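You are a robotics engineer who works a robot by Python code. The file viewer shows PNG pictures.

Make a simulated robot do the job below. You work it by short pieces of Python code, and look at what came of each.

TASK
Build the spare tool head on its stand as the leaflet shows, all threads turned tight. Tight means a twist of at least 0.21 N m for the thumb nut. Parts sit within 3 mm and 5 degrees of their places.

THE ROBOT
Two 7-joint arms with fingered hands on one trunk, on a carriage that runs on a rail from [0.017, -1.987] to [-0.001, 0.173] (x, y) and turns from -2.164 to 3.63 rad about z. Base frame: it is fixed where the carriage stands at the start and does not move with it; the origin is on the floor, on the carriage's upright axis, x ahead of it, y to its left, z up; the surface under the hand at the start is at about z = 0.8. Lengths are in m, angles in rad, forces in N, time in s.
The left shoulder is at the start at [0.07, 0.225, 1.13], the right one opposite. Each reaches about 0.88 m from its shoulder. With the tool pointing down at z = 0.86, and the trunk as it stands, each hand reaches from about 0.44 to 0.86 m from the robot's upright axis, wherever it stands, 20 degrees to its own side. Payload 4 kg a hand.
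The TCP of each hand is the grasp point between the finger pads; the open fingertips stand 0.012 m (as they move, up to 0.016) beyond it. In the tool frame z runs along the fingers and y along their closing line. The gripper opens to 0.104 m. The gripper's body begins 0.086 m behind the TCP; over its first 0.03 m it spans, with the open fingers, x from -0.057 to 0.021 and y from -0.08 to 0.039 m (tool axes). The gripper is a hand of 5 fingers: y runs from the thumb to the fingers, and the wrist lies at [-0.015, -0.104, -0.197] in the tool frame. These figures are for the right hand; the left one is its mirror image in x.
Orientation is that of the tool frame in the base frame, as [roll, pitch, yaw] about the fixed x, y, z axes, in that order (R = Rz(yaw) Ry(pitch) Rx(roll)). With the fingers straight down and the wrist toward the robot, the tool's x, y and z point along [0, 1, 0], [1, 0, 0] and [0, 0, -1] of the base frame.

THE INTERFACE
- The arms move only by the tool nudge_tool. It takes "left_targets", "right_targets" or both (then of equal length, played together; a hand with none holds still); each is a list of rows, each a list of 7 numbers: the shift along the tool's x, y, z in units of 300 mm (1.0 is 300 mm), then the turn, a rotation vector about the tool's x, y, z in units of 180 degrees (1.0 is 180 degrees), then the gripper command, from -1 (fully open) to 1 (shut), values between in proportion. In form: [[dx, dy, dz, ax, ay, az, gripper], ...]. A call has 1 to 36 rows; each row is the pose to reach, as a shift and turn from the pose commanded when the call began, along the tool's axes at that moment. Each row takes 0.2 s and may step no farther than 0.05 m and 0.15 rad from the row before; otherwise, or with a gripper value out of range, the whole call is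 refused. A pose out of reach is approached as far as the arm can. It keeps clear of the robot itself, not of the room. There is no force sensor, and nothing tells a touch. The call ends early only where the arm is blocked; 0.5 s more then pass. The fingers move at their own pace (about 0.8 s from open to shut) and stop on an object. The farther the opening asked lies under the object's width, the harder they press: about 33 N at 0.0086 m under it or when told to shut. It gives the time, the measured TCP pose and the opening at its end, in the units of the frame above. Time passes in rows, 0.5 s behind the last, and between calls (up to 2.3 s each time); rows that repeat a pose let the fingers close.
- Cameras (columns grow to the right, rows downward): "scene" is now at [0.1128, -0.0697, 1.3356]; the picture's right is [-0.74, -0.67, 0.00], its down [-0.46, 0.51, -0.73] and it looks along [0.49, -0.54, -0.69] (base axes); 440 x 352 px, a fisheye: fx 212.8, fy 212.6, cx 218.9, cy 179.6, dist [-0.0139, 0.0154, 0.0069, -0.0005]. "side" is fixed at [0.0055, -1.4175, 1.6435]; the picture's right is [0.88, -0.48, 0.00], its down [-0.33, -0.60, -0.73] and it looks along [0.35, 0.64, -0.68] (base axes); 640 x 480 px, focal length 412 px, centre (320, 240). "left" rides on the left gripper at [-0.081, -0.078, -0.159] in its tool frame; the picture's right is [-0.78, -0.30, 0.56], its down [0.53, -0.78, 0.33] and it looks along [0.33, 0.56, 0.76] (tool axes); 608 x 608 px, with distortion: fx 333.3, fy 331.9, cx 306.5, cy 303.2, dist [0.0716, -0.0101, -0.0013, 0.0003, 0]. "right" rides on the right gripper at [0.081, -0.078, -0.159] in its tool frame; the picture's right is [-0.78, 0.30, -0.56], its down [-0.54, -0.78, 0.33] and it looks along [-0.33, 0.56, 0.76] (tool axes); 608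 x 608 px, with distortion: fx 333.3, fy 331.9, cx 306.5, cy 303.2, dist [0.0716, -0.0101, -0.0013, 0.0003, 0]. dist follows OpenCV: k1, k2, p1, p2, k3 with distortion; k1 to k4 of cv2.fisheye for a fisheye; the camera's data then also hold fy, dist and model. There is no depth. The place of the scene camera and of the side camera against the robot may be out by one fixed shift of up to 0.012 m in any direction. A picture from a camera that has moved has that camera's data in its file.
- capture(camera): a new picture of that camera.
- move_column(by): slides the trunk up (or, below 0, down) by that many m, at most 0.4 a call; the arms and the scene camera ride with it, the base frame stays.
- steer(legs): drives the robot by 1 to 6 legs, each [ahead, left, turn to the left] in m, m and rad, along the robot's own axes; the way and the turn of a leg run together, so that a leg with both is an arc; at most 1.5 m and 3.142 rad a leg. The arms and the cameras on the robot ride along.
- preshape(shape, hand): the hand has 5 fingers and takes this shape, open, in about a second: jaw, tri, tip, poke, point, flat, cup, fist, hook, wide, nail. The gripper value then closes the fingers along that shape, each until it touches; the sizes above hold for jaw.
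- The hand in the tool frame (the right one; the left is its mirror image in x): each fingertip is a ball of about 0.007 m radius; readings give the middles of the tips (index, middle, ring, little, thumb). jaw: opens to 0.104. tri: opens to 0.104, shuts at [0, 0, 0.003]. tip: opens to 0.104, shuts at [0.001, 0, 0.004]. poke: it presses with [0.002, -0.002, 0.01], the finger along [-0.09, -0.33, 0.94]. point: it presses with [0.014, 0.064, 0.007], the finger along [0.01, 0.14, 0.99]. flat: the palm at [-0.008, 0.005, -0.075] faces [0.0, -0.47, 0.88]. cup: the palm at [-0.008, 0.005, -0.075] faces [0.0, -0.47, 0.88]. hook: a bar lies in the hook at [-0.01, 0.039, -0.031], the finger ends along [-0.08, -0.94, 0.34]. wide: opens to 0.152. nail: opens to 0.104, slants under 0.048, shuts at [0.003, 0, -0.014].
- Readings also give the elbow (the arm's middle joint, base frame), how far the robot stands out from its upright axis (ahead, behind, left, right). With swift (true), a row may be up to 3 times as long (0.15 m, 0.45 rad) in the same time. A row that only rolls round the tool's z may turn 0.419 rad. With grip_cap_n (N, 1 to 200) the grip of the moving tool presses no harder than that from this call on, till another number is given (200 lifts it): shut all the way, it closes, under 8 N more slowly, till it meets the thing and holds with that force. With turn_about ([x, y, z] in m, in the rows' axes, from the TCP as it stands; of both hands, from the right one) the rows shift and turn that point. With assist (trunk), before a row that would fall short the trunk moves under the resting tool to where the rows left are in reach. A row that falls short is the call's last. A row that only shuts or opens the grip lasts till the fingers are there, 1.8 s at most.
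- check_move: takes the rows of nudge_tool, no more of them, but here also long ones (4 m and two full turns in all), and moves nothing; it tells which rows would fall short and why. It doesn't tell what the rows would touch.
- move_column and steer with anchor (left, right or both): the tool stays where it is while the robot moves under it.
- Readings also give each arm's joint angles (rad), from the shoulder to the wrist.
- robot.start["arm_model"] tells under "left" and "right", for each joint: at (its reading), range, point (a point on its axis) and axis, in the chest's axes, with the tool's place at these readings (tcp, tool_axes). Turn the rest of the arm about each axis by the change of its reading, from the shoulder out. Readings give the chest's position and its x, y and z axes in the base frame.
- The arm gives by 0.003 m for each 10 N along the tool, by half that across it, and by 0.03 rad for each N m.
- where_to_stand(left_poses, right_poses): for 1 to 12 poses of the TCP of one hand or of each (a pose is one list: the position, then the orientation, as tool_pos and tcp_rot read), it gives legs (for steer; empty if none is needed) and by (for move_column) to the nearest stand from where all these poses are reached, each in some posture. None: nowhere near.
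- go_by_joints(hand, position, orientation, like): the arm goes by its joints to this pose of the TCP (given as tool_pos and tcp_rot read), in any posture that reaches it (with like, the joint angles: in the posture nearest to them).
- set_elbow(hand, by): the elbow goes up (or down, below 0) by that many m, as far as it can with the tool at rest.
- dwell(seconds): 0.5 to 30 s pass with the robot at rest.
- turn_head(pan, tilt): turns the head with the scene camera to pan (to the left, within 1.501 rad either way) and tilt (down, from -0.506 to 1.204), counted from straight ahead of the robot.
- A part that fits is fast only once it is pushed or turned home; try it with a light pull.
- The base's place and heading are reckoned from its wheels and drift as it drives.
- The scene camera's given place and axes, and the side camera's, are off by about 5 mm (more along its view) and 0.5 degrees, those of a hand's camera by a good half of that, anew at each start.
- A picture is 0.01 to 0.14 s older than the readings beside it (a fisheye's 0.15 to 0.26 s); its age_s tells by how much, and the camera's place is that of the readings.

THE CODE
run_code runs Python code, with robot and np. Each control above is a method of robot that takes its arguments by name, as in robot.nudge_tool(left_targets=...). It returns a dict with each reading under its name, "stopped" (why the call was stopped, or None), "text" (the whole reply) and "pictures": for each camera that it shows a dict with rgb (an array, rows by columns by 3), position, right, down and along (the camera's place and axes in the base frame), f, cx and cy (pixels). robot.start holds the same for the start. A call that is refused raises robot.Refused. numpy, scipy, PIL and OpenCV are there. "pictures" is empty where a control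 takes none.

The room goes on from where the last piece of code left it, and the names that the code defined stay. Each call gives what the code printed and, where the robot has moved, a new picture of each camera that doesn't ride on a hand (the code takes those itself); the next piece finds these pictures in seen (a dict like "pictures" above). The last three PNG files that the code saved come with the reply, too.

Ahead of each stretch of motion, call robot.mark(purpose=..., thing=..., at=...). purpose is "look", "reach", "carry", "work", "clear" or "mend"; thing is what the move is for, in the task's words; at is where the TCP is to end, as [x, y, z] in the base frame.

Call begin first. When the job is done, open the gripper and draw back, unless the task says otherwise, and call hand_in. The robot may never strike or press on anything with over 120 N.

Request:
begin()

```text
The code runs in /workdir/runs/start0.
time_s: 0.0
left_tool_pos: [0.6249, -0.0154, 1.1327]
left_tcp_rot: [-3.142, 0.0, 1.571]
left_finger_gap: 0.1039
left_shape: jaw
left_fingertips: [[-0.006, 0.0575, 0.0035], [0.0109, 0.0591, 0.0038], [0.0273, 0.0598, -0.0002], [0.0425, 0.0569, -0.0187], [-0.0008, -0.059, 0.0017]]
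left_joint angles: [1.426, -0.07, -0.639, 1.344, 0.431, -2.004, 0.716]
left_elbow: [0.4077, 0.1889, 1.0957]
right_tool_pos: [0.3971, -0.4504, 1.0846]
right_tcp_rot: [3.14, -0.001, 1.57]
right_finger_gap: 0.1037
right_shape: jaw
right_fingertips: [[0.0059, 0.0582, 0.0027], [-0.0115, 0.0587, 0.0037], [-0.0277, 0.0586, -0.0008], [-0.0423, 0.0573, -0.0188], [0.0001, -0.0586, 0.0025]]
right_joint angles: [0.079, 1.285, 0.7, 2.11, 1.421, -1.791, 0.353]
right_elbow: [0.0901, -0.5574, 1.0471]
trunk travel left (down, up): [-0.625, 0.315]
robot x, y, heading: [0.0018, -0.0001, -0.003]
stands out: [0.701, 0.228, 0.394, 2.208]
chest position: [-0.0006, 0.0002, 1.1297]
chest axes: [[1.0, 0.0, 0.0], [0.0, 1.0, 0.0], [0.0, 0.0, 1.0]]
head pan, tilt: [-0.838, 0.757]
at 0 s; pictures: scene, side
```

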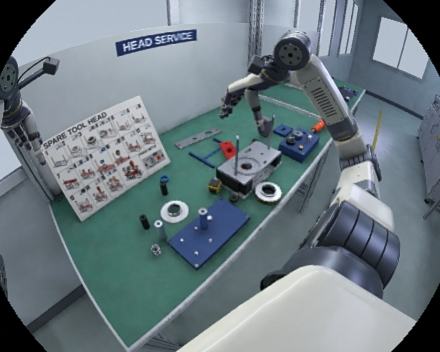

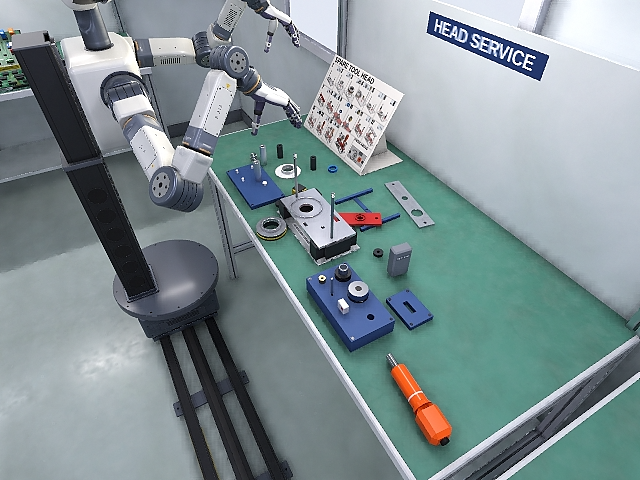

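```python
import os, json
from PIL import Image
print(os.getcwd())
print(robot.start.keys())
print(robot.start['text'])
print(json.dumps(robot.start['arm_model'], default=lambda o: np.asarray(o).tolist()))
P={}
for c in ['left','right','scene','side']:
    r=robot.capture(camera=c)
    p=r['pictures'][c]
    P[c]=p
    print(c,{k:(v if k!='rgb' else v.shape) for k,v in p.items()})
def save(p,name,scale=1,box=None):
    im=Image.fromarray(p['rgb'] if isinstance(p,dict) else p)
    if box: im=im.crop(box)
    if scale!=1: im=im.resize((int(im.width*scale),int(im.height*scale)),Image.LANCZOS)
    im.save(name)
save(P['left'],'l0.png',1.5)
save(P['right'],'r0.png',1.5)
save(P['side'],'s0.png',4,(200,40,470,330))
```

```text
/workdir/runs/start0
dict_keys(['stopped', 'text', 'time_s', 'left_tool_pos', 'left_tcp_rot', 'left_finger_gap', 'left_shape', 'left_fingertips', 'left_joint angles', 'left_elbow', 'right_tool_pos', 'right_tcp_rot', 'right_finger_gap', 'right_shape', 'right_fingertips', 'right_joint angles', 'right_elbow', 'trunk travel left (down, up)', 'robot x, y, heading', 'stands out', 'chest position', 'chest axes', 'head pan, tilt', 'pictures', 'arm_model'])
time_s: 0.0
left_tool_pos: [0.6249, -0.0154, 1.1327]
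left_tcp_rot: [-3.142, 0.0, 1.571]
left_finger_gap: 0.1039
left_shape: jaw
left_fingertips: [[-0.006, 0.0575, 0.0035], [0.0109, 0.0591, 0.0038], [0.0273, 0.0598, -0.0002], [0.0425, 0.0569, -0.0187], [-0.0008, -0.059, 0.0017]]
left_joint angles: [1.426, -0.07, -0.639, 1.344, 0.431, -2.004, 0.716]
left_elbow: [0.4077, 0.1889, 1.0957]
right_tool_pos: [0.3971, -0.4504, 1.0846]
right_tcp_rot: [3.14, -0.001, 1.57]
right_finger_gap: 0.1037
right_shape: jaw
right_fingertips: [[0.0059, 0.0582, 0.0027], [-0.0115, 0.0587, 0.0037], [-0.0277, 0.0586, -0.0008], [-0.0423, 0.0573, -0.0188], [0.0001, -0.0586, 0.0025]]
right_joint angles: [0.079, 1.285, 0.7, 2.11, 1.421, -1.791, 0.353]
right_elbow: [0.0901, -0.5574, 1.0471]
trunk travel left (down, up): [-0.625, 0.315]
robot x, y, heading: [0.0018, -0.0001, -0.003]
stands out: [0.701, 0.228, 0.394, 2.208]
chest position: [-0.0006, 0.0002, 1.1297]
chest axes: [[1.0, 0.0, 0.0], [0.0, 1.0, 0.0], [0.0, 0.0, 1.0]]
head pan, tilt: [-0.838, 0.757]
{"left": {"at": [1.42558, -0.06981, -0.63966, 1.34408, 0.43179, -2.00346, 0.71593], "range": [[-1.15192, 2.96706], [-0.40143, 2.56563], [-2.56563, 2.56563], [0.03491, 2.51327], [-2.86234, 2.86234], [-2.00713, 2.00713], [-3.00197, 3.00197]], "point": [[0.07, 0.155, 0.0], [0.07, 0.225, 0.0], [0.1707, 0.2179, -0.0147], [0.4071, 0.1894, -0.033], [0.4562, 0.1297, 0.037], [0.5203, 0.0, 0.1996], [0.5534, 0.0, 0.1557]], "axis": [[0.0, -1.0, 0.0], [0.1446, 0.0, 0.9895], [-0.9871, 0.0697, 0.1442], [-0.1416, -0.8004, -0.5825], [-0.2947, 0.5959, -0.747], [-0.5242, -0.7545, -0.395], [-0.6017, 0.0, 0.7987]], "slides": [false, false, false, false, false, false, false], "tcp": [0.6247, -0.015, 0.0023], "tool_axes": [[0.0, 1.0, 0.0001], [1.0, 0.0, -0.0001], [-0.0001, 0.0001, -1.0]]}, "right": {"at": [0.07837, 1.28421,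 0.7004, 2.10975, 1.41983, -1.78984, 0.35168], "range": [[-1.15192, 2.96706], [-0.40143, 2.56563], [-2.56563, 2.56563], [0.03491, 2.51327], [-2.86234, 2.86234], [-2.00713, 2.00713], [-3.00197, 3.00197]], "point": [[0.07, -0.155, 0.0], [0.07, -0.225, 0.0], [0.0722, -0.3228, -0.0288], [0.0918, -0.5548, -0.0823], [0.1611, -0.5387, -0.006], [0.2919, -0.4656, 0.1518], [0.325, -0.4656, 0.1079]], "axis": [[0.0, -1.0, 0.0], [-0.9969, 0.0, -0.0784], [0.0222, -0.9592, -0.2819], [-0.7, -0.2162, 0.6806], [0.6012, 0.3359, 0.725], [0.2757, -0.9388, 0.2063], [0.6014, 0.001, -0.7989]], "slides": [false, false, false, false, false, false, false], "tcp": [0.3962, -0.4504, -0.0455], "tool_axes": [[-0.0005, 1.0, 0.0009], [1.0, 0.0005, -0.0005], [-0.0005, 0.0009, -1.0]]}}
left {'position': array([ 0.5469, -0.0946,  1.2906]), 'right': array([-0.2965, -0.776 , -0.5567]), 'down': array([-0.7767,  0.5351, -0.3323]), 'along': array([ 0.5558,  0.3337, -0.7614]), 'f': 333.3, 'cx': 306.5, 'cy': 303.2, 'fy': 331.9, 'dist': array([ 0.0716, -0.0101, -0.0013,  0.0003,  0.    ]), 'model': 'radial', 'age_s': 0.04, 'rgb': (608, 608, 3)}
right {'position': array([ 0.317 , -0.3693,  1.2439]), 'right': array([ 0.2974, -0.7765,  0.5555]), 'down': array([-0.7761, -0.5355, -0.333 ]), 'along': array([ 0.556 , -0.332 , -0.7619]), 'f': 333.3, 'cx': 306.5, 'cy': 303.2, 'fy': 331.9, 'dist': array([ 0.0716, -0.0101, -0.0013,  0.0003,  0.    ]), 'model': 'radial', 'age_s': 0.042, 'rgb': (608, 608, 3)}
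scene {'position': array([ 0.1128, -0.0697,  1.3356]), 'right': array([-0.7434, -0.6688,  0.    ]), 'down': array([-0.4597,  0.511 , -0.7263]), 'along': array([ 0.4857, -0.54  , -0.6874]), 'f': 212.8, 'cx': 218.9, 'cy': 179.6, 'fy': 212.6, 'dist': array([-0.0139,  0.0154,  0.0069, -0.0005]), 'model': 'fisheye', 'age_s': 0.193, 'rgb': (352, 440, 3)}
side {'position': array([ 0.0055, -1.4175,  1.6435]), 'right': array([ 0.8783, -0.478 ,  0.    ]), 'down': array([-0.3263, -0.5996, -0.7308]), 'along': array([ 0.3493,  0.6419, -0.6826]), 'f': 412.5, 'cx': 320.0, 'cy': 240.0, 'age_s': 0.113, 'rgb': (480, 640, 3)}
at 0 s; pictures: l0.png, r0.png, s0.png
```

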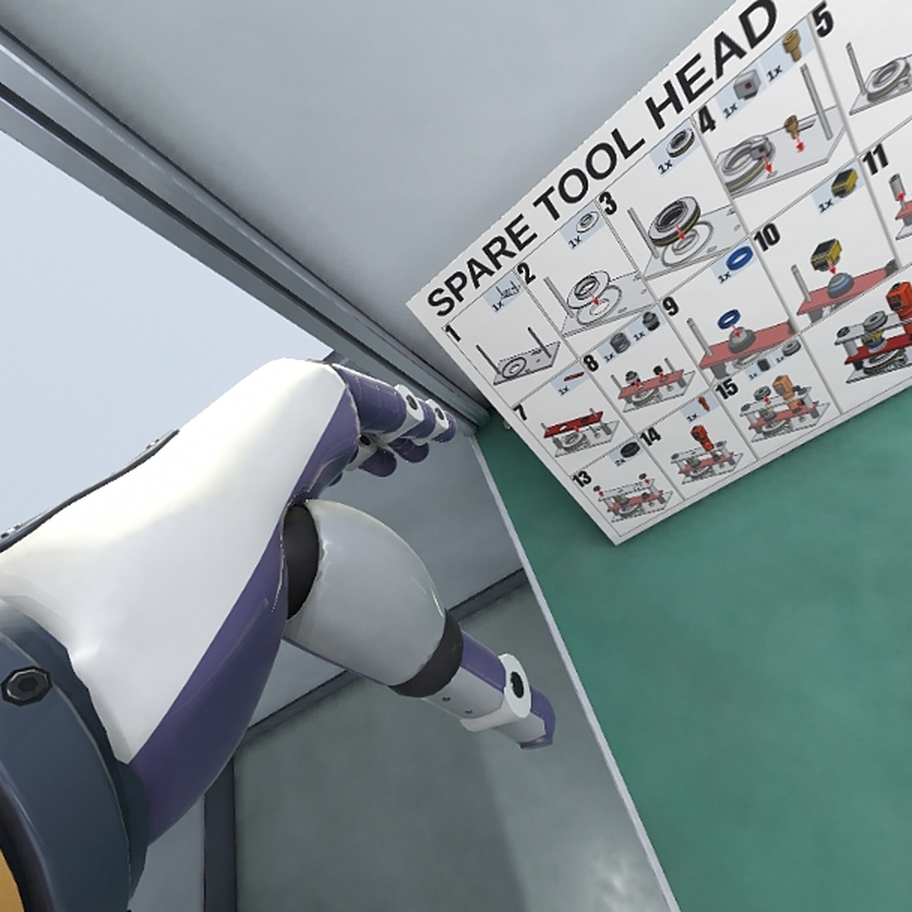

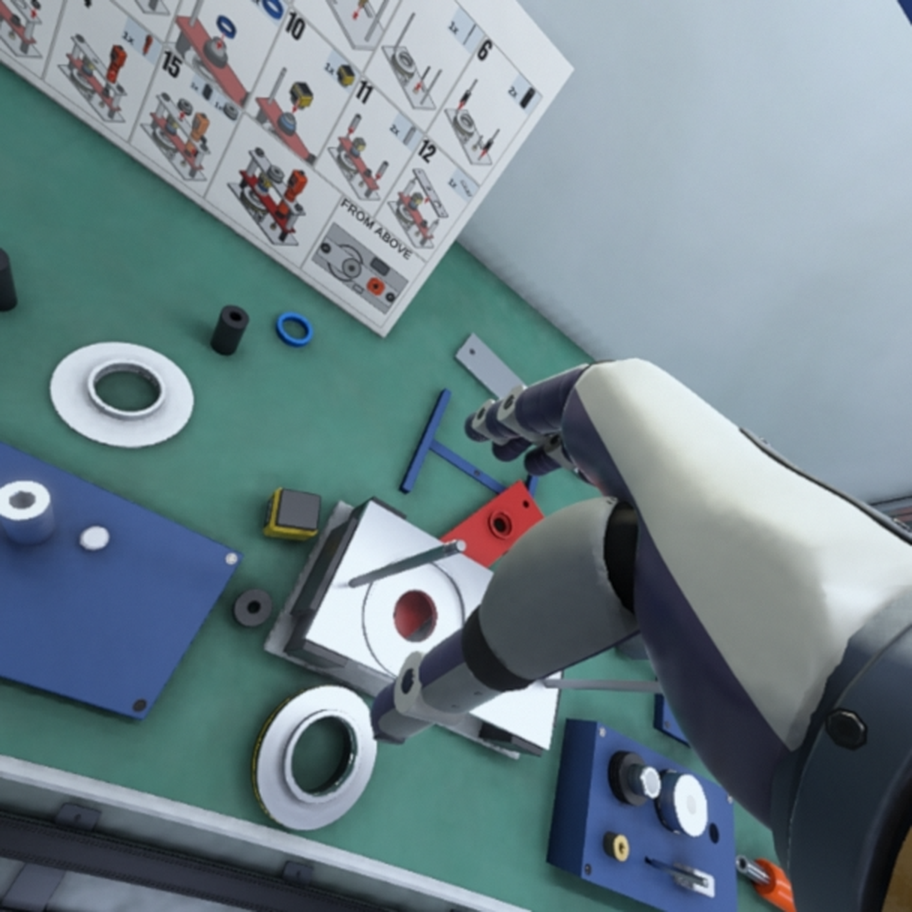

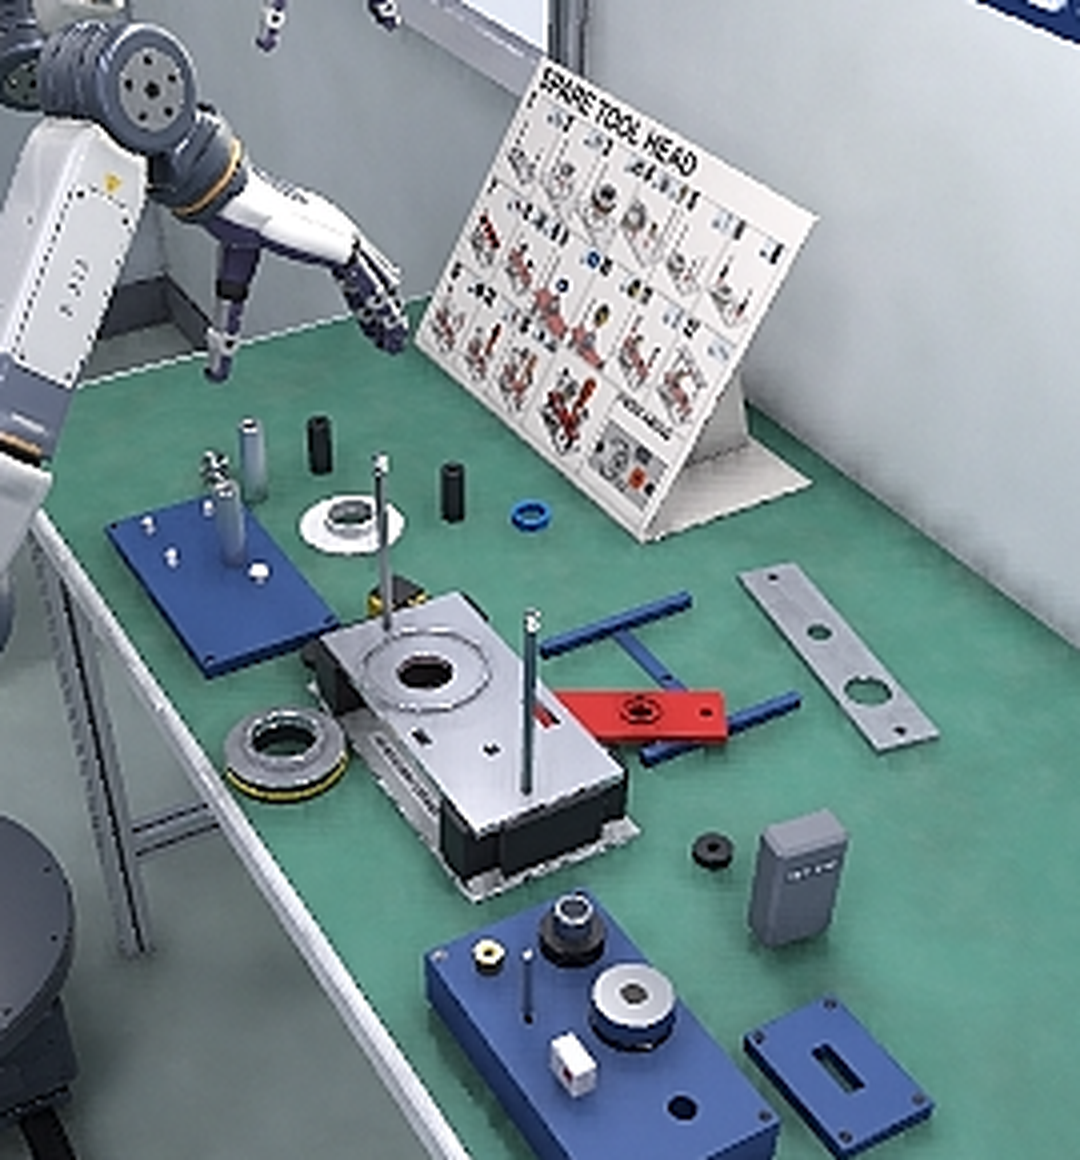

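```python
import cv2, pickle, time
from scipy.spatial.transform import Rotation as Rot
from scipy.optimize import least_squares
np.set_printoptions(precision=4,suppress=True,linewidth=160)
def camR(p):
    M=np.array([p['right'],p['down'],p['along']],float)
    U,S,Vt=np.linalg.svd(M); return U@Vt
def Kmat(p): return np.array([[p['f'],0,p['cx']],[0,p.get('fy',p['f']),p['cy']],[0,0,1.]])
def proj(p,X):
    X=np.asarray(X,float); sh=X.shape[:-1]
    Xc=(X.reshape(-1,3)-p['position'])@camR(p).T
    z=np.where(Xc[:,2]>1e-4,Xc[:,2],np.nan)
    x=Xc[:,0]/z;y=Xc[:,1]/z
    m=p.get('model')
    if m=='fisheye':
        r=np.hypot(Xc[:,0],Xc[:,1])+1e-12; th=np.arctan2(r,Xc[:,2]);k=p['dist']
        td=th*(1+k[0]*th**2+k[1]*th**4+k[2]*th**6+k[3]*th**8)
        x=Xc[:,0]/r*td;y=Xc[:,1]/r*td
    elif 'dist' in p:
        k1,k2,p1,p2,k3=p['dist'];r2=x*x+y*y
        r2=np.where(r2>3.5,np.nan,r2)
        f=1+k1*r2+k2*r2**2+k3*r2**3
        x,y=x*f+2*p1*x*y+p2*(r2+2*x*x), y*f+p1*(r2+2*y*y)+2*p2*x*y
    return np.stack([p['f']*x+p['cx'],p.get('fy',p['f'])*y+p['cy']],-1).reshape(sh+(2,))
def ray(p,uv):
    uv=np.asarray(uv,float); sh=uv.shape[:-1]; u=uv.reshape(-1,1,2)
    m=p.get('model')
    if m=='fisheye': n=cv2.fisheye.undistortPoints(u,Kmat(p),np.array(p['dist'],float))
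    elif 'dist' in p: n=cv2.undistortPointsIter(u,Kmat(p),np.array(p['dist'],float),None,None,(3,50,1e-9))
    else: n=cv2.undistortPoints(u,Kmat(p),None)
    n=n.reshape(-1,2); d=np.c_[n,np.ones(len(n))]@camR(p)
    d/=np.linalg.norm(d,axis=1,keepdims=True)
    return d.reshape(sh+(3,))
def onz(p,uv,z):
    d=ray(p,uv); t=(z-p['position'][2])/d[...,2]
    return p['position']+d*t[...,None]
def tri(obs):
    A=np.zeros((3,3));b=np.zeros(3)
    for p,uv in obs:
        d=ray(p,uv);M=np.eye(3)-np.outer(d,d);A+=M;b+=M@p['position']
    X=np.linalg.solve(A,b)
    return X,[np.round(proj(p,X)-uv,1).tolist() for p,uv in obs]
def warp(p,O,U,V,w,h,interp=cv2.INTER_CUBIC):
    i,j=np.meshgrid(np.arange(w),np.arange(h))
    X=np.asarray(O)+i[...,None]*np.asarray(U)+j[...,None]*np.asarray(V)
    uv=np.nan_to_num(proj(p,X),nan=-100).astype(np.float32)
    return cv2.remap(p['rgb'],uv[...,0],uv[...,1],interp)
def cap(c,n=1):
    ps=[robot.capture(camera=c)['pictures'][c] for i in range(n)]
    p=dict(ps[-1])
    if n>1: p['rgb']=np.mean([q['rgb'] for q in ps],0).round().astype(np.uint8)
    return p
a=cap('right');b=cap('right')
print(np.abs(a['rgb'].astype(float)-b['rgb']).mean())
# leaflet corners
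s=P['side']
def sp(x,y): return np.array([200+x/4-0.5+0.125,40+y/4-.5+.125])
TL,e=tri([(P['left'],np.array([406,301])/1.5),(s,sp(543,55))]);print(TL,e)
BL,e=tri([(P['left'],np.array([615,545])/1.5),(s,sp(415,343))]);print(BL,e)
TR,e=tri([(P['right'],np.array([574,68])/1.5),(s,sp(819,216))]);print(TR,e)
BR,e=tri([(P['right'],np.array([386,335])/1.5),(s,sp(645,541))]);print(BR,e)
U=((TR-TL)+(BR-BL))/2;V=((BL-TL)+(BR-TR))/2;print(np.linalg.norm(U),np.linalg.norm(V))
O=(TL+TR+BL+BR)/4-U/2-V/2
W=1500;H=int(W*np.linalg.norm(V)/np.linalg.norm(U))
save(warp(P['left'],O,U/W,V/H,W,H),'ll.png')
save(warp(P['right'],O,U/W,V/H,W,H),'lr.png')
save(P['side'],'s1.png',5,(280,220,480,460))
```

```text
5.93762353560711
[ 0.8372 -0.0067  1.0852] [[-2.8, -3.8], [-0.7, 1.1]]
[ 0.6978 -0.0046  0.825 ] [[0.3, 1.1], [0.4, -0.1]]
[ 0.8595 -0.414   1.0743] [[3.4, -7.1], [-0.6, 2.4]]
[ 0.7094 -0.4196  0.8197] [[1.2, -1.8], [-0.7, 0.8]]
0.4115508516850743 0.295329895584887
at 0 s; pictures: ll.png, lr.png, s1.png
```

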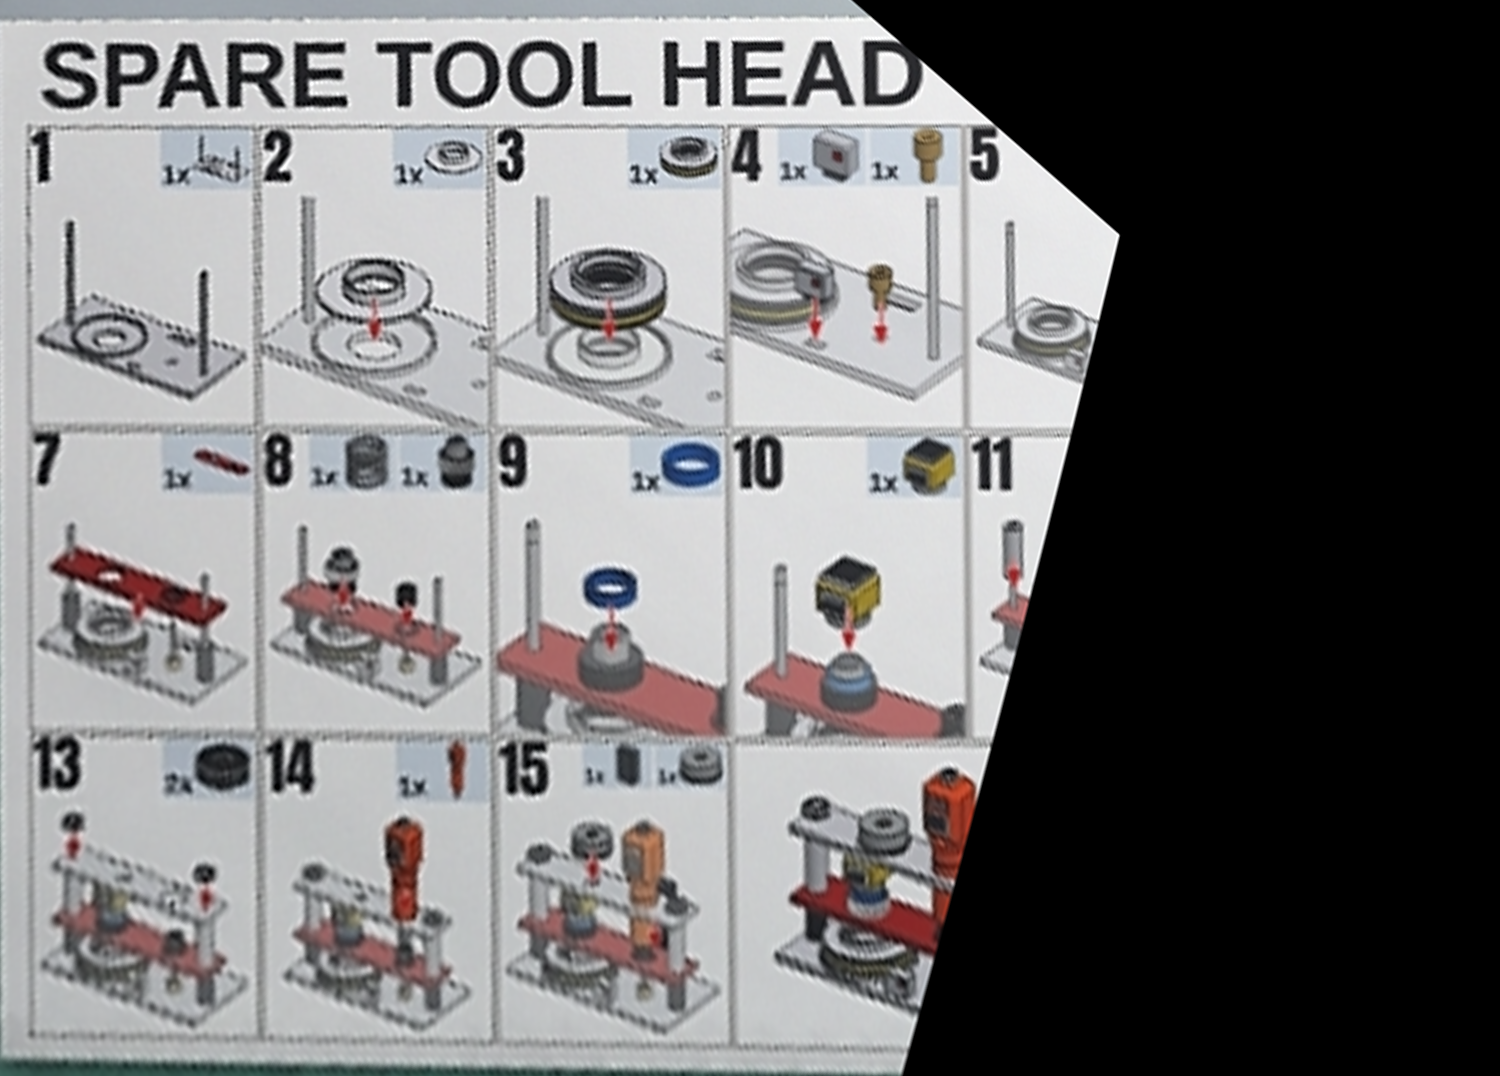

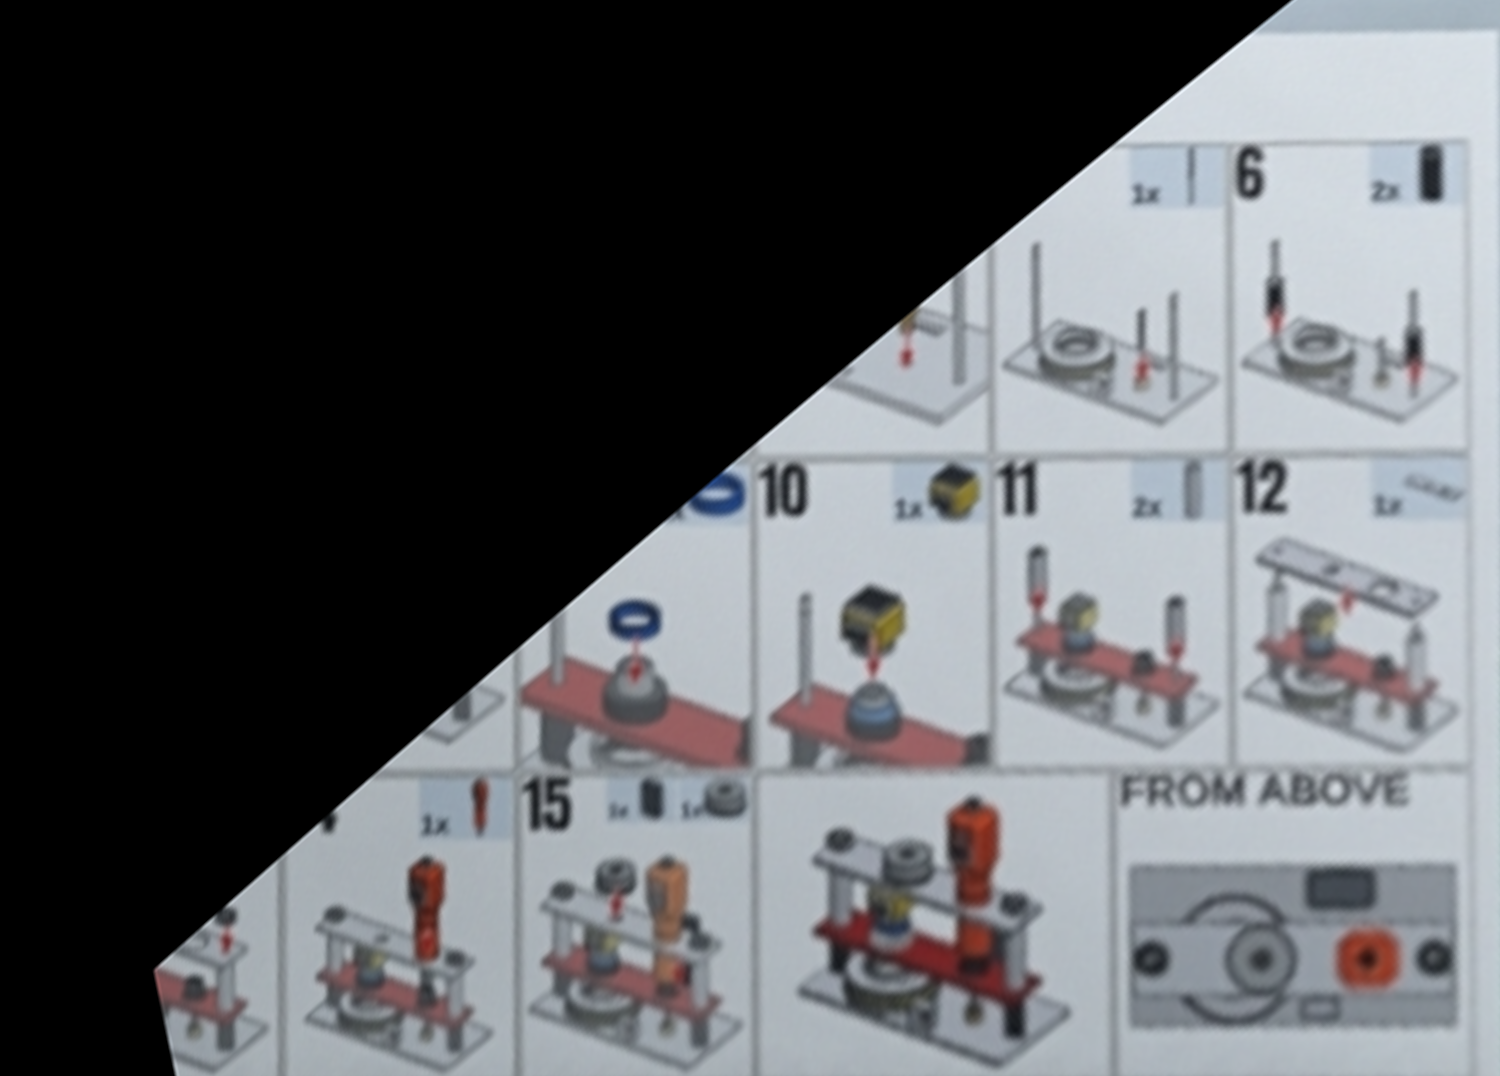

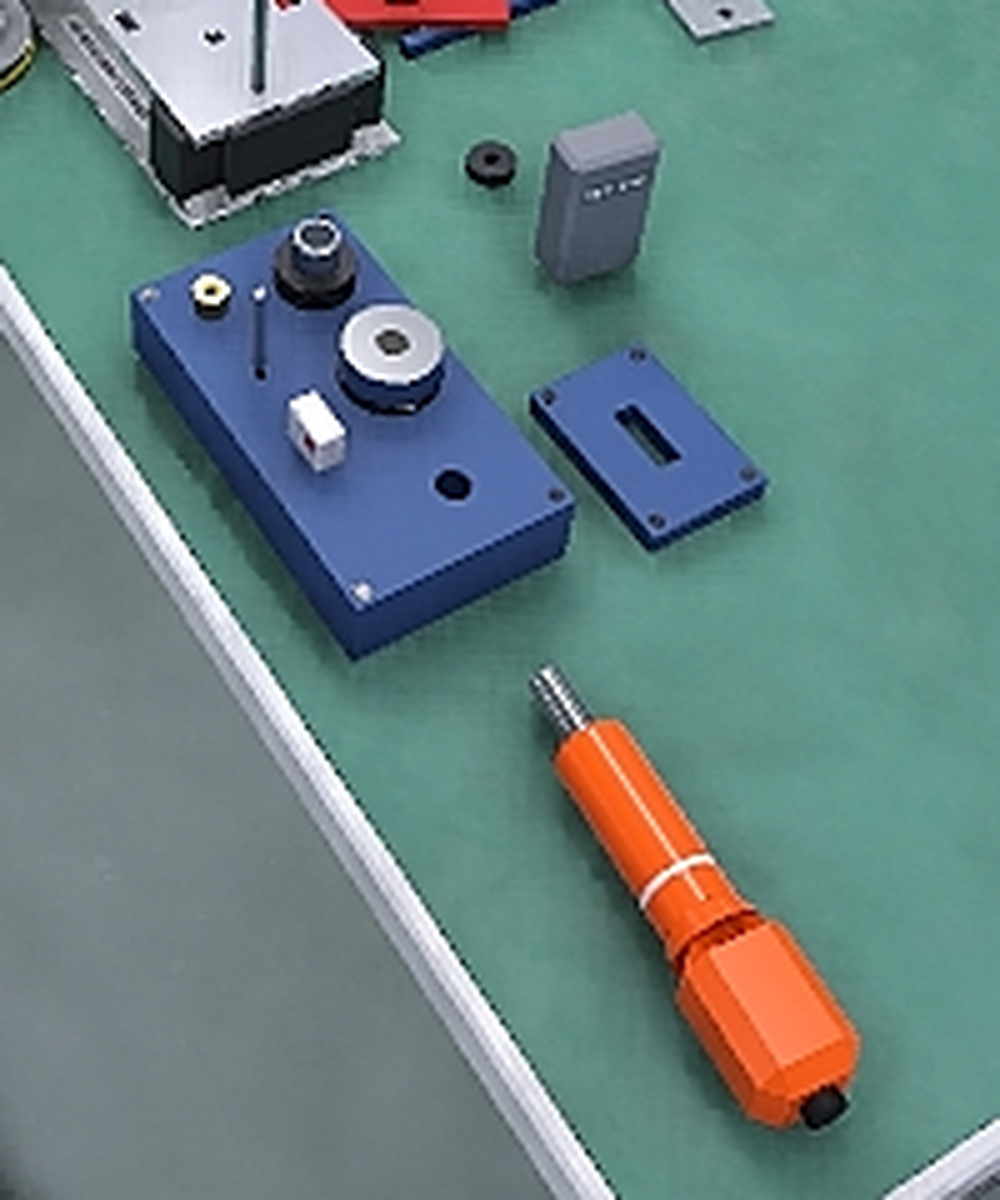

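```python
t=time.time()
P0={c:cap(c,8) for c in ['left','right','scene','side']}
print(time.time()-t)
print(robot.capture(camera='side')['text'][:100])
def ortho(p,z,x0,x1,y0,y1,res=0.0005,grid=0.05):
    # picture: up = +x, right = -y
    w=int((y1-y0)/res);h=int((x1-x0)/res)
    im=warp(p,[x1,y1,z],[0,-res,0],[-res,0,0],w,h).copy()
    if grid:
        for x in np.arange(np.ceil(x0/grid)*grid,x1+1e-9,grid):
            j=int(round((x1-x)/res)); cv2.line(im,(0,j),(12,j),(255,255,0),1);cv2.putText(im,'%.3f'%x,(14,j+4),0,0.4,(255,255,0),1)
            for y in np.arange(np.ceil(y0/grid)*grid,y1+1e-9,grid):
                i=int(round((y1-y)/res)); cv2.drawMarker(im,(i,j),(255,255,0),0,5,1)
        for y in np.arange(np.ceil(y0/grid)*grid,y1+1e-9,grid):
            i=int(round((y1-y)/res)); cv2.line(im,(i,0),(i,12),(255,255,0),1);cv2.putText(im,'%.3f'%y,(i-22,24),0,0.4,(255,255,0),1)
    return im
save(ortho(P0['side'],0.8,0.25,0.95,-1.25,0.05,0.0008),'o1.png')
save(ortho(P0['right'],0.8,0.25,0.85,-0.95,-0.1,0.0006),'o2.png')
save(P0['scene'],'sc.png',6,(120,110,340,290))
```

```text
12.233318567276001
taken
at 0 s; pictures: o1.png, o2.png, sc.png
```

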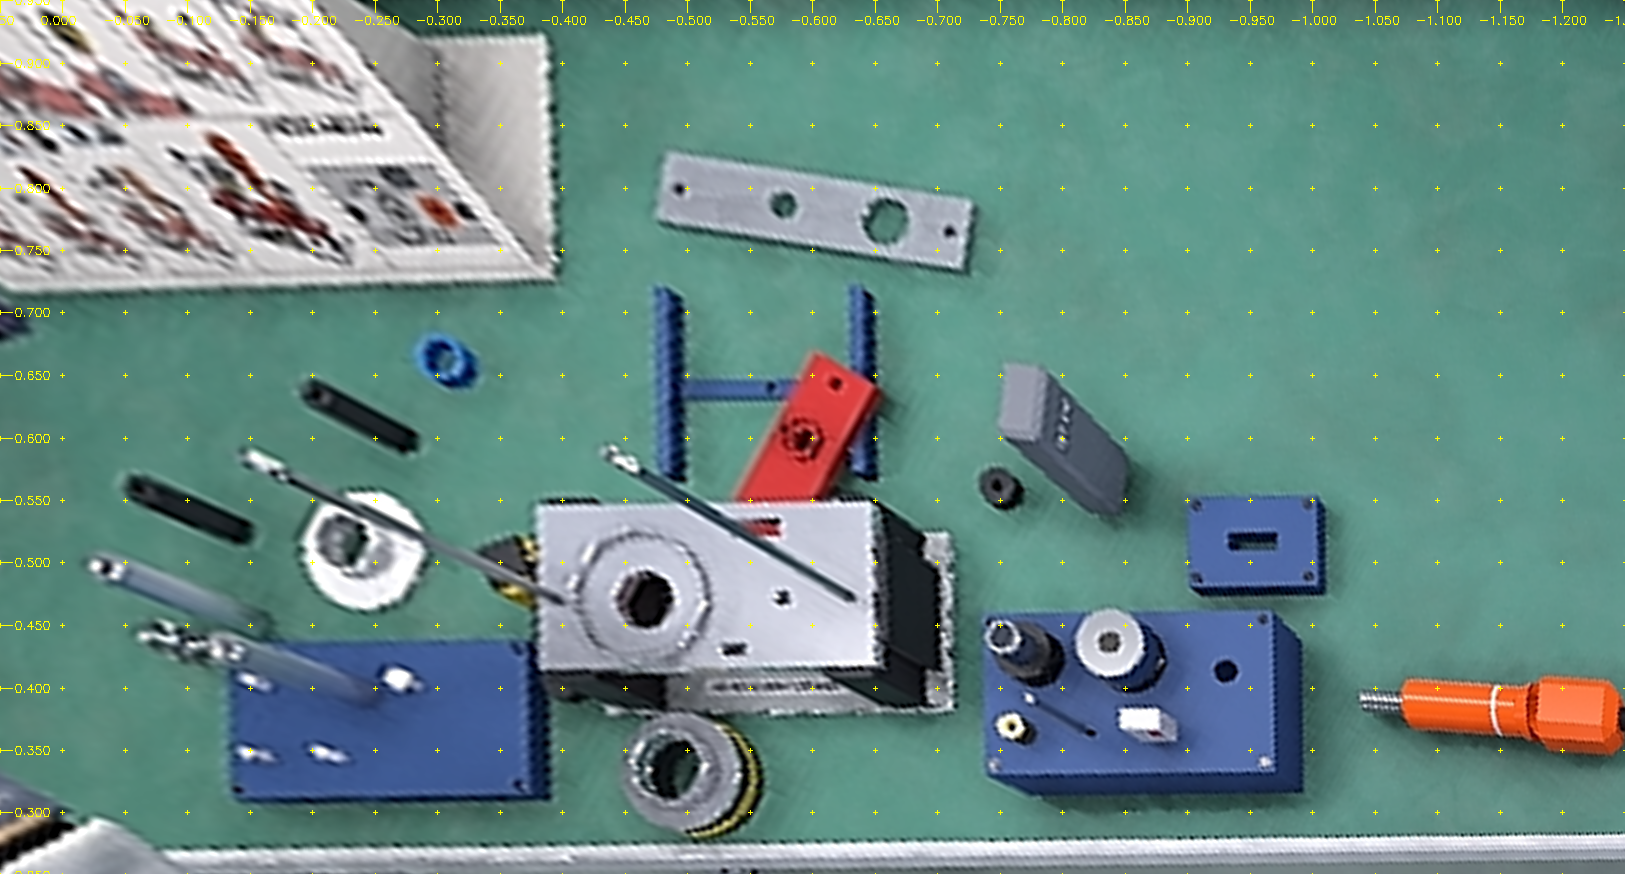

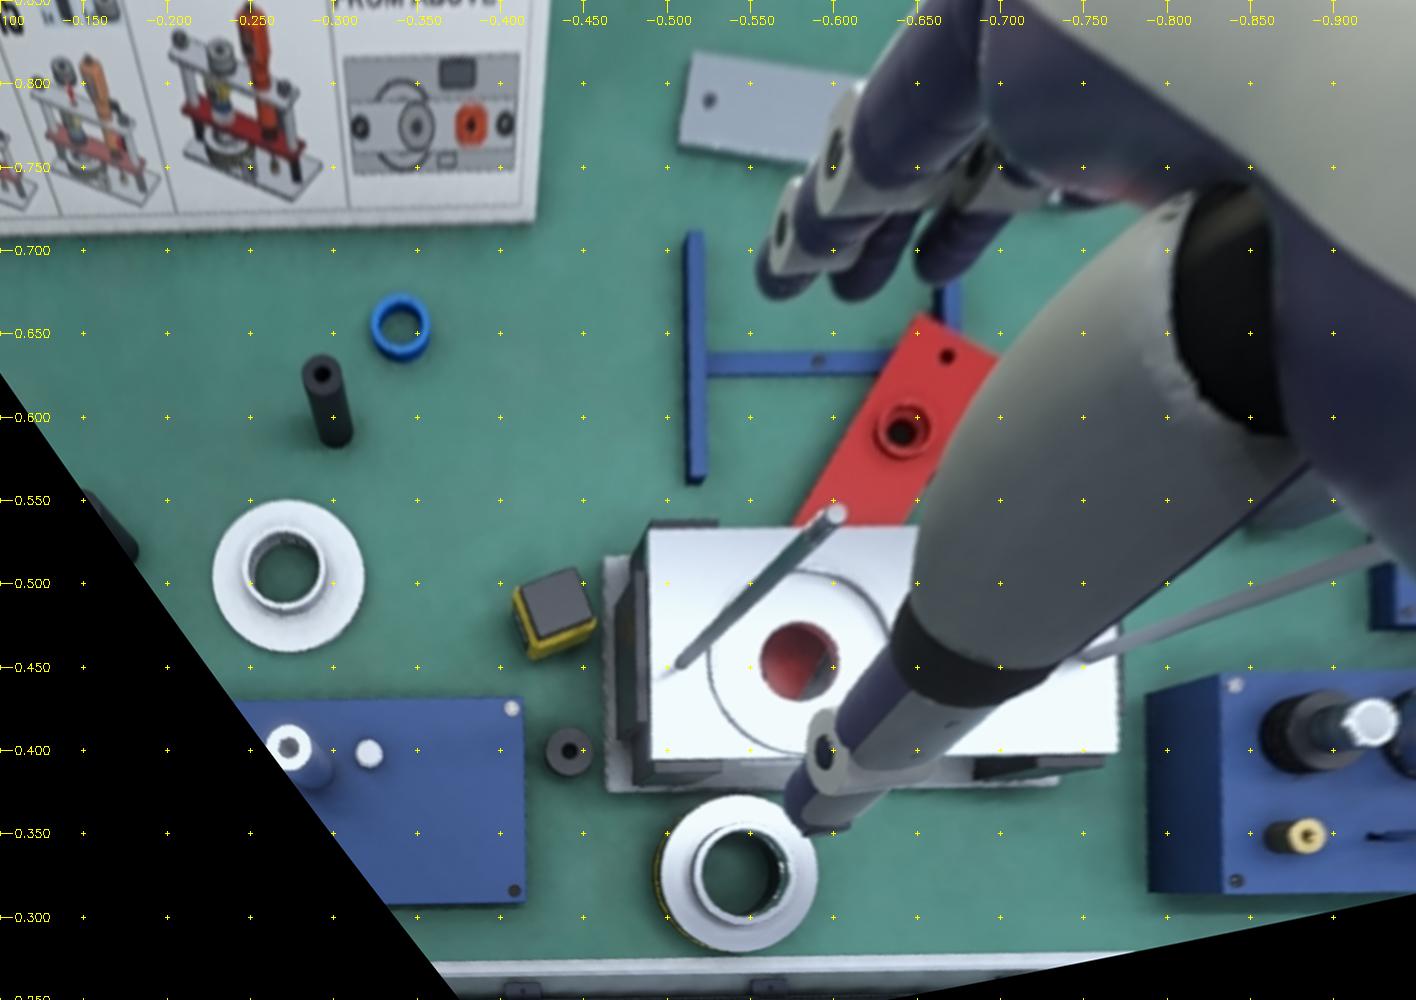

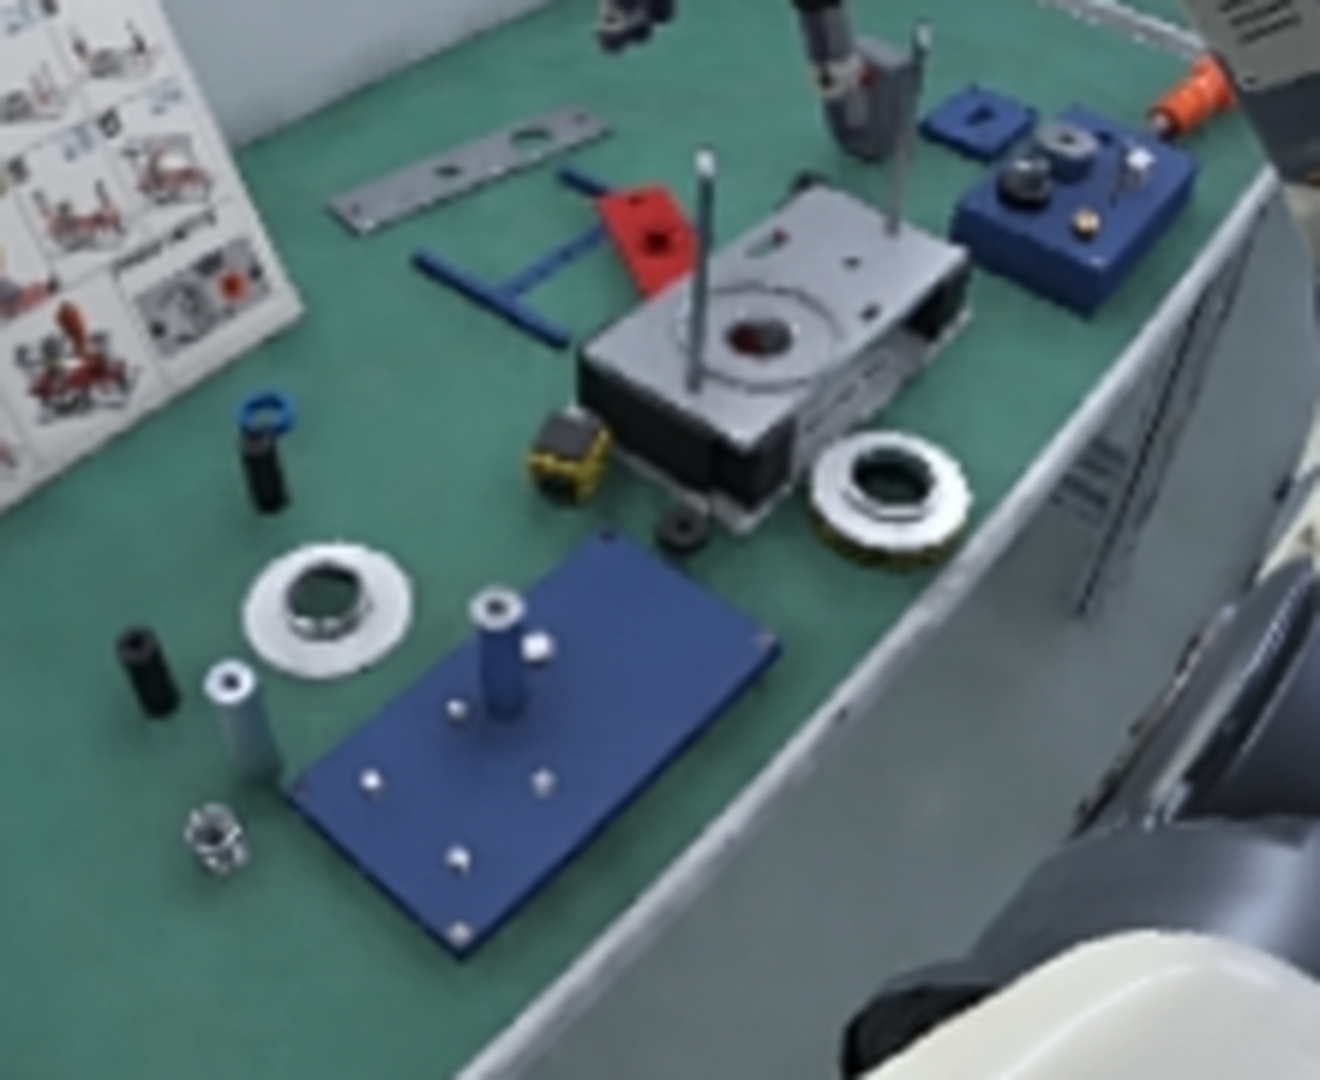

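```python
S,Rr,Sc=P0['side'],P0['right'],P0['scene']
def s_o(i,j): return proj(S,[0.95-j*0.0008,0.05-i*0.0008,0.8])
def r_o(i,j): return proj(Rr,[0.85-j*0.0006,-0.1-i*0.0006,0.8])
def c_o(i,j): return np.array([120+(i+.5)/6-.5,110+(j+.5)/6-.5])
pts={
'postLtop':[(S,s_o(250,458)),(Rr,r_o(836,514)),(Sc,c_o(705,158))],
'postLbot':[(S,s_o(565,602)),(Rr,r_o(680,664)),(Sc,c_o(695,388))],
'postRbot':[(S,s_o(852,598)),(Rr,r_o(1087,656)),(Sc,c_o(893,232))],
'postRtop':[(S,s_o(610,453)),(Sc,c_o(923,33))],
'basehole':[(S,s_o(645,599)),(Rr,r_o(799,661)),(Sc,c_o(758,337))],
'baseBL':[(S,s_o(537,505)),(Rr,r_o(650,529)),(Sc,c_o(583,353))],
'baseFL':[(S,s_o(540,669)),(Rr,r_o(650,758)),(Sc,c_o(741,442))],
'baseFR':[(S,s_o(875,666)),(Rr,r_o(1118,751)),(Sc,c_o(966,250))],
'flange':[(S,s_o(364,550)),(Rr,r_o(288,576)),(Sc,c_o(328,610))],
'ringtop':[(S,s_o(675,765)),(Rr,r_o(742,872)),(Sc,c_o(892,477))],
'blk1top':[(S,s_o(314,392)),(Rr,r_o(322,374)),(Sc,c_o(258,443))],
'blk2top':[(S,s_o(138,490)),(Sc,c_o(137,640))],
'sil1top':[(S,s_o(230,650)),(Rr,r_o(288,747)),(Sc,c_o(496,607))],
'sil2top':[(S,s_o(105,567)),(Sc,c_o(231,682))],
'spring':[(S,s_o(160,635)),(Sc,c_o(211,826))],
'blue':[(S,s_o(440,357)),(Rr,r_o(400,324)),(Sc,c_o(266,410))],
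'redhole':[(S,s_o(835,383)),(Rr,r_o(947,356)),(Sc,c_o(638,200))],
'greyholeL':[(S,s_o(679,189)),(Rr,r_o(709,100)),(Sc,c_o(355,211))],
'greyholeR':[(S,s_o(949,231)),(Sc,c_o(583,120))],
'nutL':[(Rr,r_o(569,751)),(Sc,c_o(682,527))],
'cam':[(Rr,r_o(555,603)),(Sc,c_o(568,432))],
'bush':[(S,s_o(1010,726)),(Rr,r_o(1307,836)),(Sc,c_o(1085,219))],
'lens':[(S,s_o(1002,635)),(Rr,r_o(1371,721)),(Sc,c_o(1027,166))],
'rackFL':[(S,s_o(993,768)),(Rr,r_o(1236,881)),(Sc,c_o(1098,263))],
'Hend':[(S,s_o(661,287)),(Rr,r_o(694,232)),(Sc,c_o(416,257))],
}
for k,o in pts.items(): print(k,*tri(o))
```

```text
postLtop [ 0.4266 -0.487   1.021 ] [[-1.0, 1.3], [-0.2, 4.1], [-2.1, -1.7]]
postLbot [ 0.4261 -0.4888  0.8706] [[-0.8, 0.6], [0.6, 4.4], [-2.1, -0.9]]
postRbot [ 0.4292 -0.6975  0.868 ] [[-1.1, 1.1], [1.3, 5.7], [-2.5, -0.9]]
postRtop [ 0.4265 -0.6983  1.0183] [[-2.3, 2.6], [-1.5, -1.9]]
basehole [ 0.4275 -0.5483  0.8707] [[-0.9, 0.9], [0.3, 4.2], [-2.1, -1.0]]
baseBL [ 0.4939 -0.4719  0.8715] [[-1.1, 1.3], [-0.4, 3.2], [-2.1, -1.7]]
baseFL [ 0.3786 -0.4717  0.8718] [[-0.2, 0.4], [-0.8, 4.2], [-1.5, -0.7]]
baseFR [ 0.381  -0.7136  0.8678] [[-0.7, 0.8], [1.5, 6.3], [-2.2, -0.6]]
flange [ 0.4922 -0.2766  0.8214] [[-0.6, 1.1], [-2.7, 1.5], [-1.4, -1.8]]
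ringtop [ 0.3204 -0.5333  0.8378] [[-0.6, 0.6], [0.0, 6.9], [-2.4, -0.7]]
blk1top [ 0.5778 -0.305   0.8669] [[-1.2, 1.6], [-0.3, 0.8], [-1.5, -1.9]]
blk2top [ 0.5065 -0.179   0.8708] [[-0.7, 0.9], [-1.0, -1.2]]
sil1top [ 0.3776 -0.2945  0.9031] [[0.3, 0.6], [-5.9, 4.4], [-1.3, -1.3]]
sil2top [ 0.4374 -0.1911  0.8932] [[-0.8, 0.9], [-1.0, -1.2]]
spring [ 0.4164 -0.1486  0.8428] [[-0.6, 0.6], [-0.8, -0.9]]
blue [ 0.6343 -0.3439  0.8275] [[-1.3, 1.4], [1.2, 1.0], [-1.5, -1.3]]
redhole [ 0.6103 -0.6524  0.8326] [[-1.7, 1.5], [2.3, 3.1], [-2.4, -0.9]]
greyholeL [ 0.768  -0.5221  0.8208] [[-1.6, 1.8], [1.7, 1.2], [-1.7, -1.1]]
greyholeR [ 0.7324 -0.7343  0.8218] [[-2.0, 2.6], [-1.2, -1.6]]
nutL [ 0.3911 -0.441   0.8196] [[-0.0, 4.9], [-1.6, -0.3]]
cam [ 0.4611 -0.427   0.8573] [[-0.4, 4.5], [-1.5, -0.6]]
bush [ 0.3374 -0.8118  0.8662] [[-0.8, 1.0], [1.9, 7.3], [-2.2, -0.6]]
lens [ 0.3928 -0.8206  0.8836] [[-1.4, 1.6], [0.9, 5.5], [-2.2, -1.2]]
rackFL [ 0.3132 -0.7887  0.853 ] [[-0.2, 0.8], [1.1, 8.8], [-2.2, -0.6]]
Hend [ 0.6887 -0.5118  0.8238] [[-1.8, 2.0], [1.3, 1.5], [-2.0, -1.5]]
at 0 s; pictures: none, as the robot has not moved
```

```python
AM=robot.start['arm_model']
def rodr(a,t):
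    Kk=np.array([[0,-a[2],a[1]],[a[2],0,-a[0]],[-a[1],a[0],0]])
    return np.eye(3)+np.sin(t)*Kk+(1-np.cos(t))*Kk@Kk
KM={}
for h in AM:
    m=AM[h];ax=np.array(m['axis'],float);ax/=np.linalg.norm(ax,axis=1,keepdims=True)
    U_,_,Vt=np.linalg.svd(np.array(m['tool_axes'],float).T)
    KM[h]=dict(at=np.array(m['at']),rng=np.array(m['range']),pt=np.array(m['point'],float),ax=ax,tcp=np.array(m['tcp'],float),R=U_@Vt)
def fk(h,q,full=False):
    m=KM[h];R=np.eye(3);t=np.zeros(3);ps=[];axs=[]
    for i in range(7):
        ps.append(R@m['pt'][i]+t);axs.append(R@m['ax'][i])
        Ri=rodr(m['ax'][i],q[i]-m['at'][i]); t=t+R@(m['pt'][i]-Ri@m['pt'][i]);R=R@Ri
    p=R@m['tcp']+t;Rt=R@m['R']
    if full: return p,Rt,np.array(ps),np.array(axs)
    return p,Rt
def ik(h,p,R,q0=None,n=80,center=0.15):
    m=KM[h];q=np.array(m['at'] if q0 is None else q0,float);lo,hi=m['rng'].T;mid=(lo+hi)/2;hw=(hi-lo)/2
    for it in range(n):
        pp,RR,ps,axs=fk(h,q,True)
        e=np.r_[p-pp,0.25*Rot.from_matrix(R@RR.T).as_rotvec()]
        J=np.r_[np.cross(axs,pp-ps).T,0.25*axs.T]
        Ji=J.T@np.linalg.inv(J@J.T+1e-4*np.eye(6))
        u=(q-mid)/hw
        g=-center*u**7*3 if it<n-15 else 0*u
        dq=Ji@e+(np.eye(7)-Ji@J)@g
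        s=np.abs(dq).max()
        if s>0.3:dq*=0.3/s
        q=np.clip(q+dq,lo,hi)
    pp,RR=fk(h,q)
    err=np.linalg.norm(p-pp)+0.25*np.linalg.norm(Rot.from_matrix(R@RR.T).as_rotvec())
    return q,err,np.minimum(q-lo,hi-q).min()
R0=np.array([[0,1,0],[1,0,0],[0,0,-1.]]).T
def Rz(a): return Rot.from_euler('z',a,degrees=True).as_matrix()
def Rx(a): return Rot.from_euler('x',a,degrees=True).as_matrix()
def Ry(a): return Rot.from_euler('y',a,degrees=True).as_matrix()
def Rd(yaw=0): return Rz(yaw)@R0   # fingers down, tool y at heading yaw (deg)
seeds={'right':[KM['right']['at'],np.array([0.6,0.6,0.3,1.6,1.0,-1.5,0.3])],'left':[np.array([0.6,0.6,-0.3,1.6,0.5,-1.5,0.3]),KM['left']['at']]}
for h in ['left','right']:
    q=KM[h]['at'];print(h,fk(h,q,True)[2])
print(fk('left',KM['right']['at']*np.array([1,1,-1,1,-1,1,-1])))
print(fk('left',KM['right']['at']))
```

```text
left [[ 0.07    0.155   0.    ]
 [ 0.07    0.225   0.    ]
 [ 0.1707  0.2179 -0.0147]
 [ 0.4071  0.1894 -0.033 ]
 [ 0.4562  0.1297  0.037 ]
 [ 0.5203  0.      0.1996]
 [ 0.5534  0.      0.1557]]
right [[ 0.07   -0.155   0.    ]
 [ 0.07   -0.225   0.    ]
 [ 0.0722 -0.3228 -0.0288]
 [ 0.0918 -0.5548 -0.0823]
 [ 0.1611 -0.5387 -0.006 ]
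 [ 0.2919 -0.4656  0.1518]
 [ 0.325  -0.4656  0.1079]]
(array([ 0.3969,  0.4781, -0.0535]), array([[-0.043 ,  0.9886, -0.1442],
       [-0.8407,  0.0422,  0.5399],
       [ 0.5399,  0.1444,  0.8293]]))
(array([ 0.3962,  0.4504, -0.0455]), array([[ 0.0006,  1.    , -0.0005],
       [ 1.    , -0.0006, -0.0008],
       [-0.0008, -0.0005, -1.    ]]))
at 0 s; pictures: none, as the robot has not moved
```

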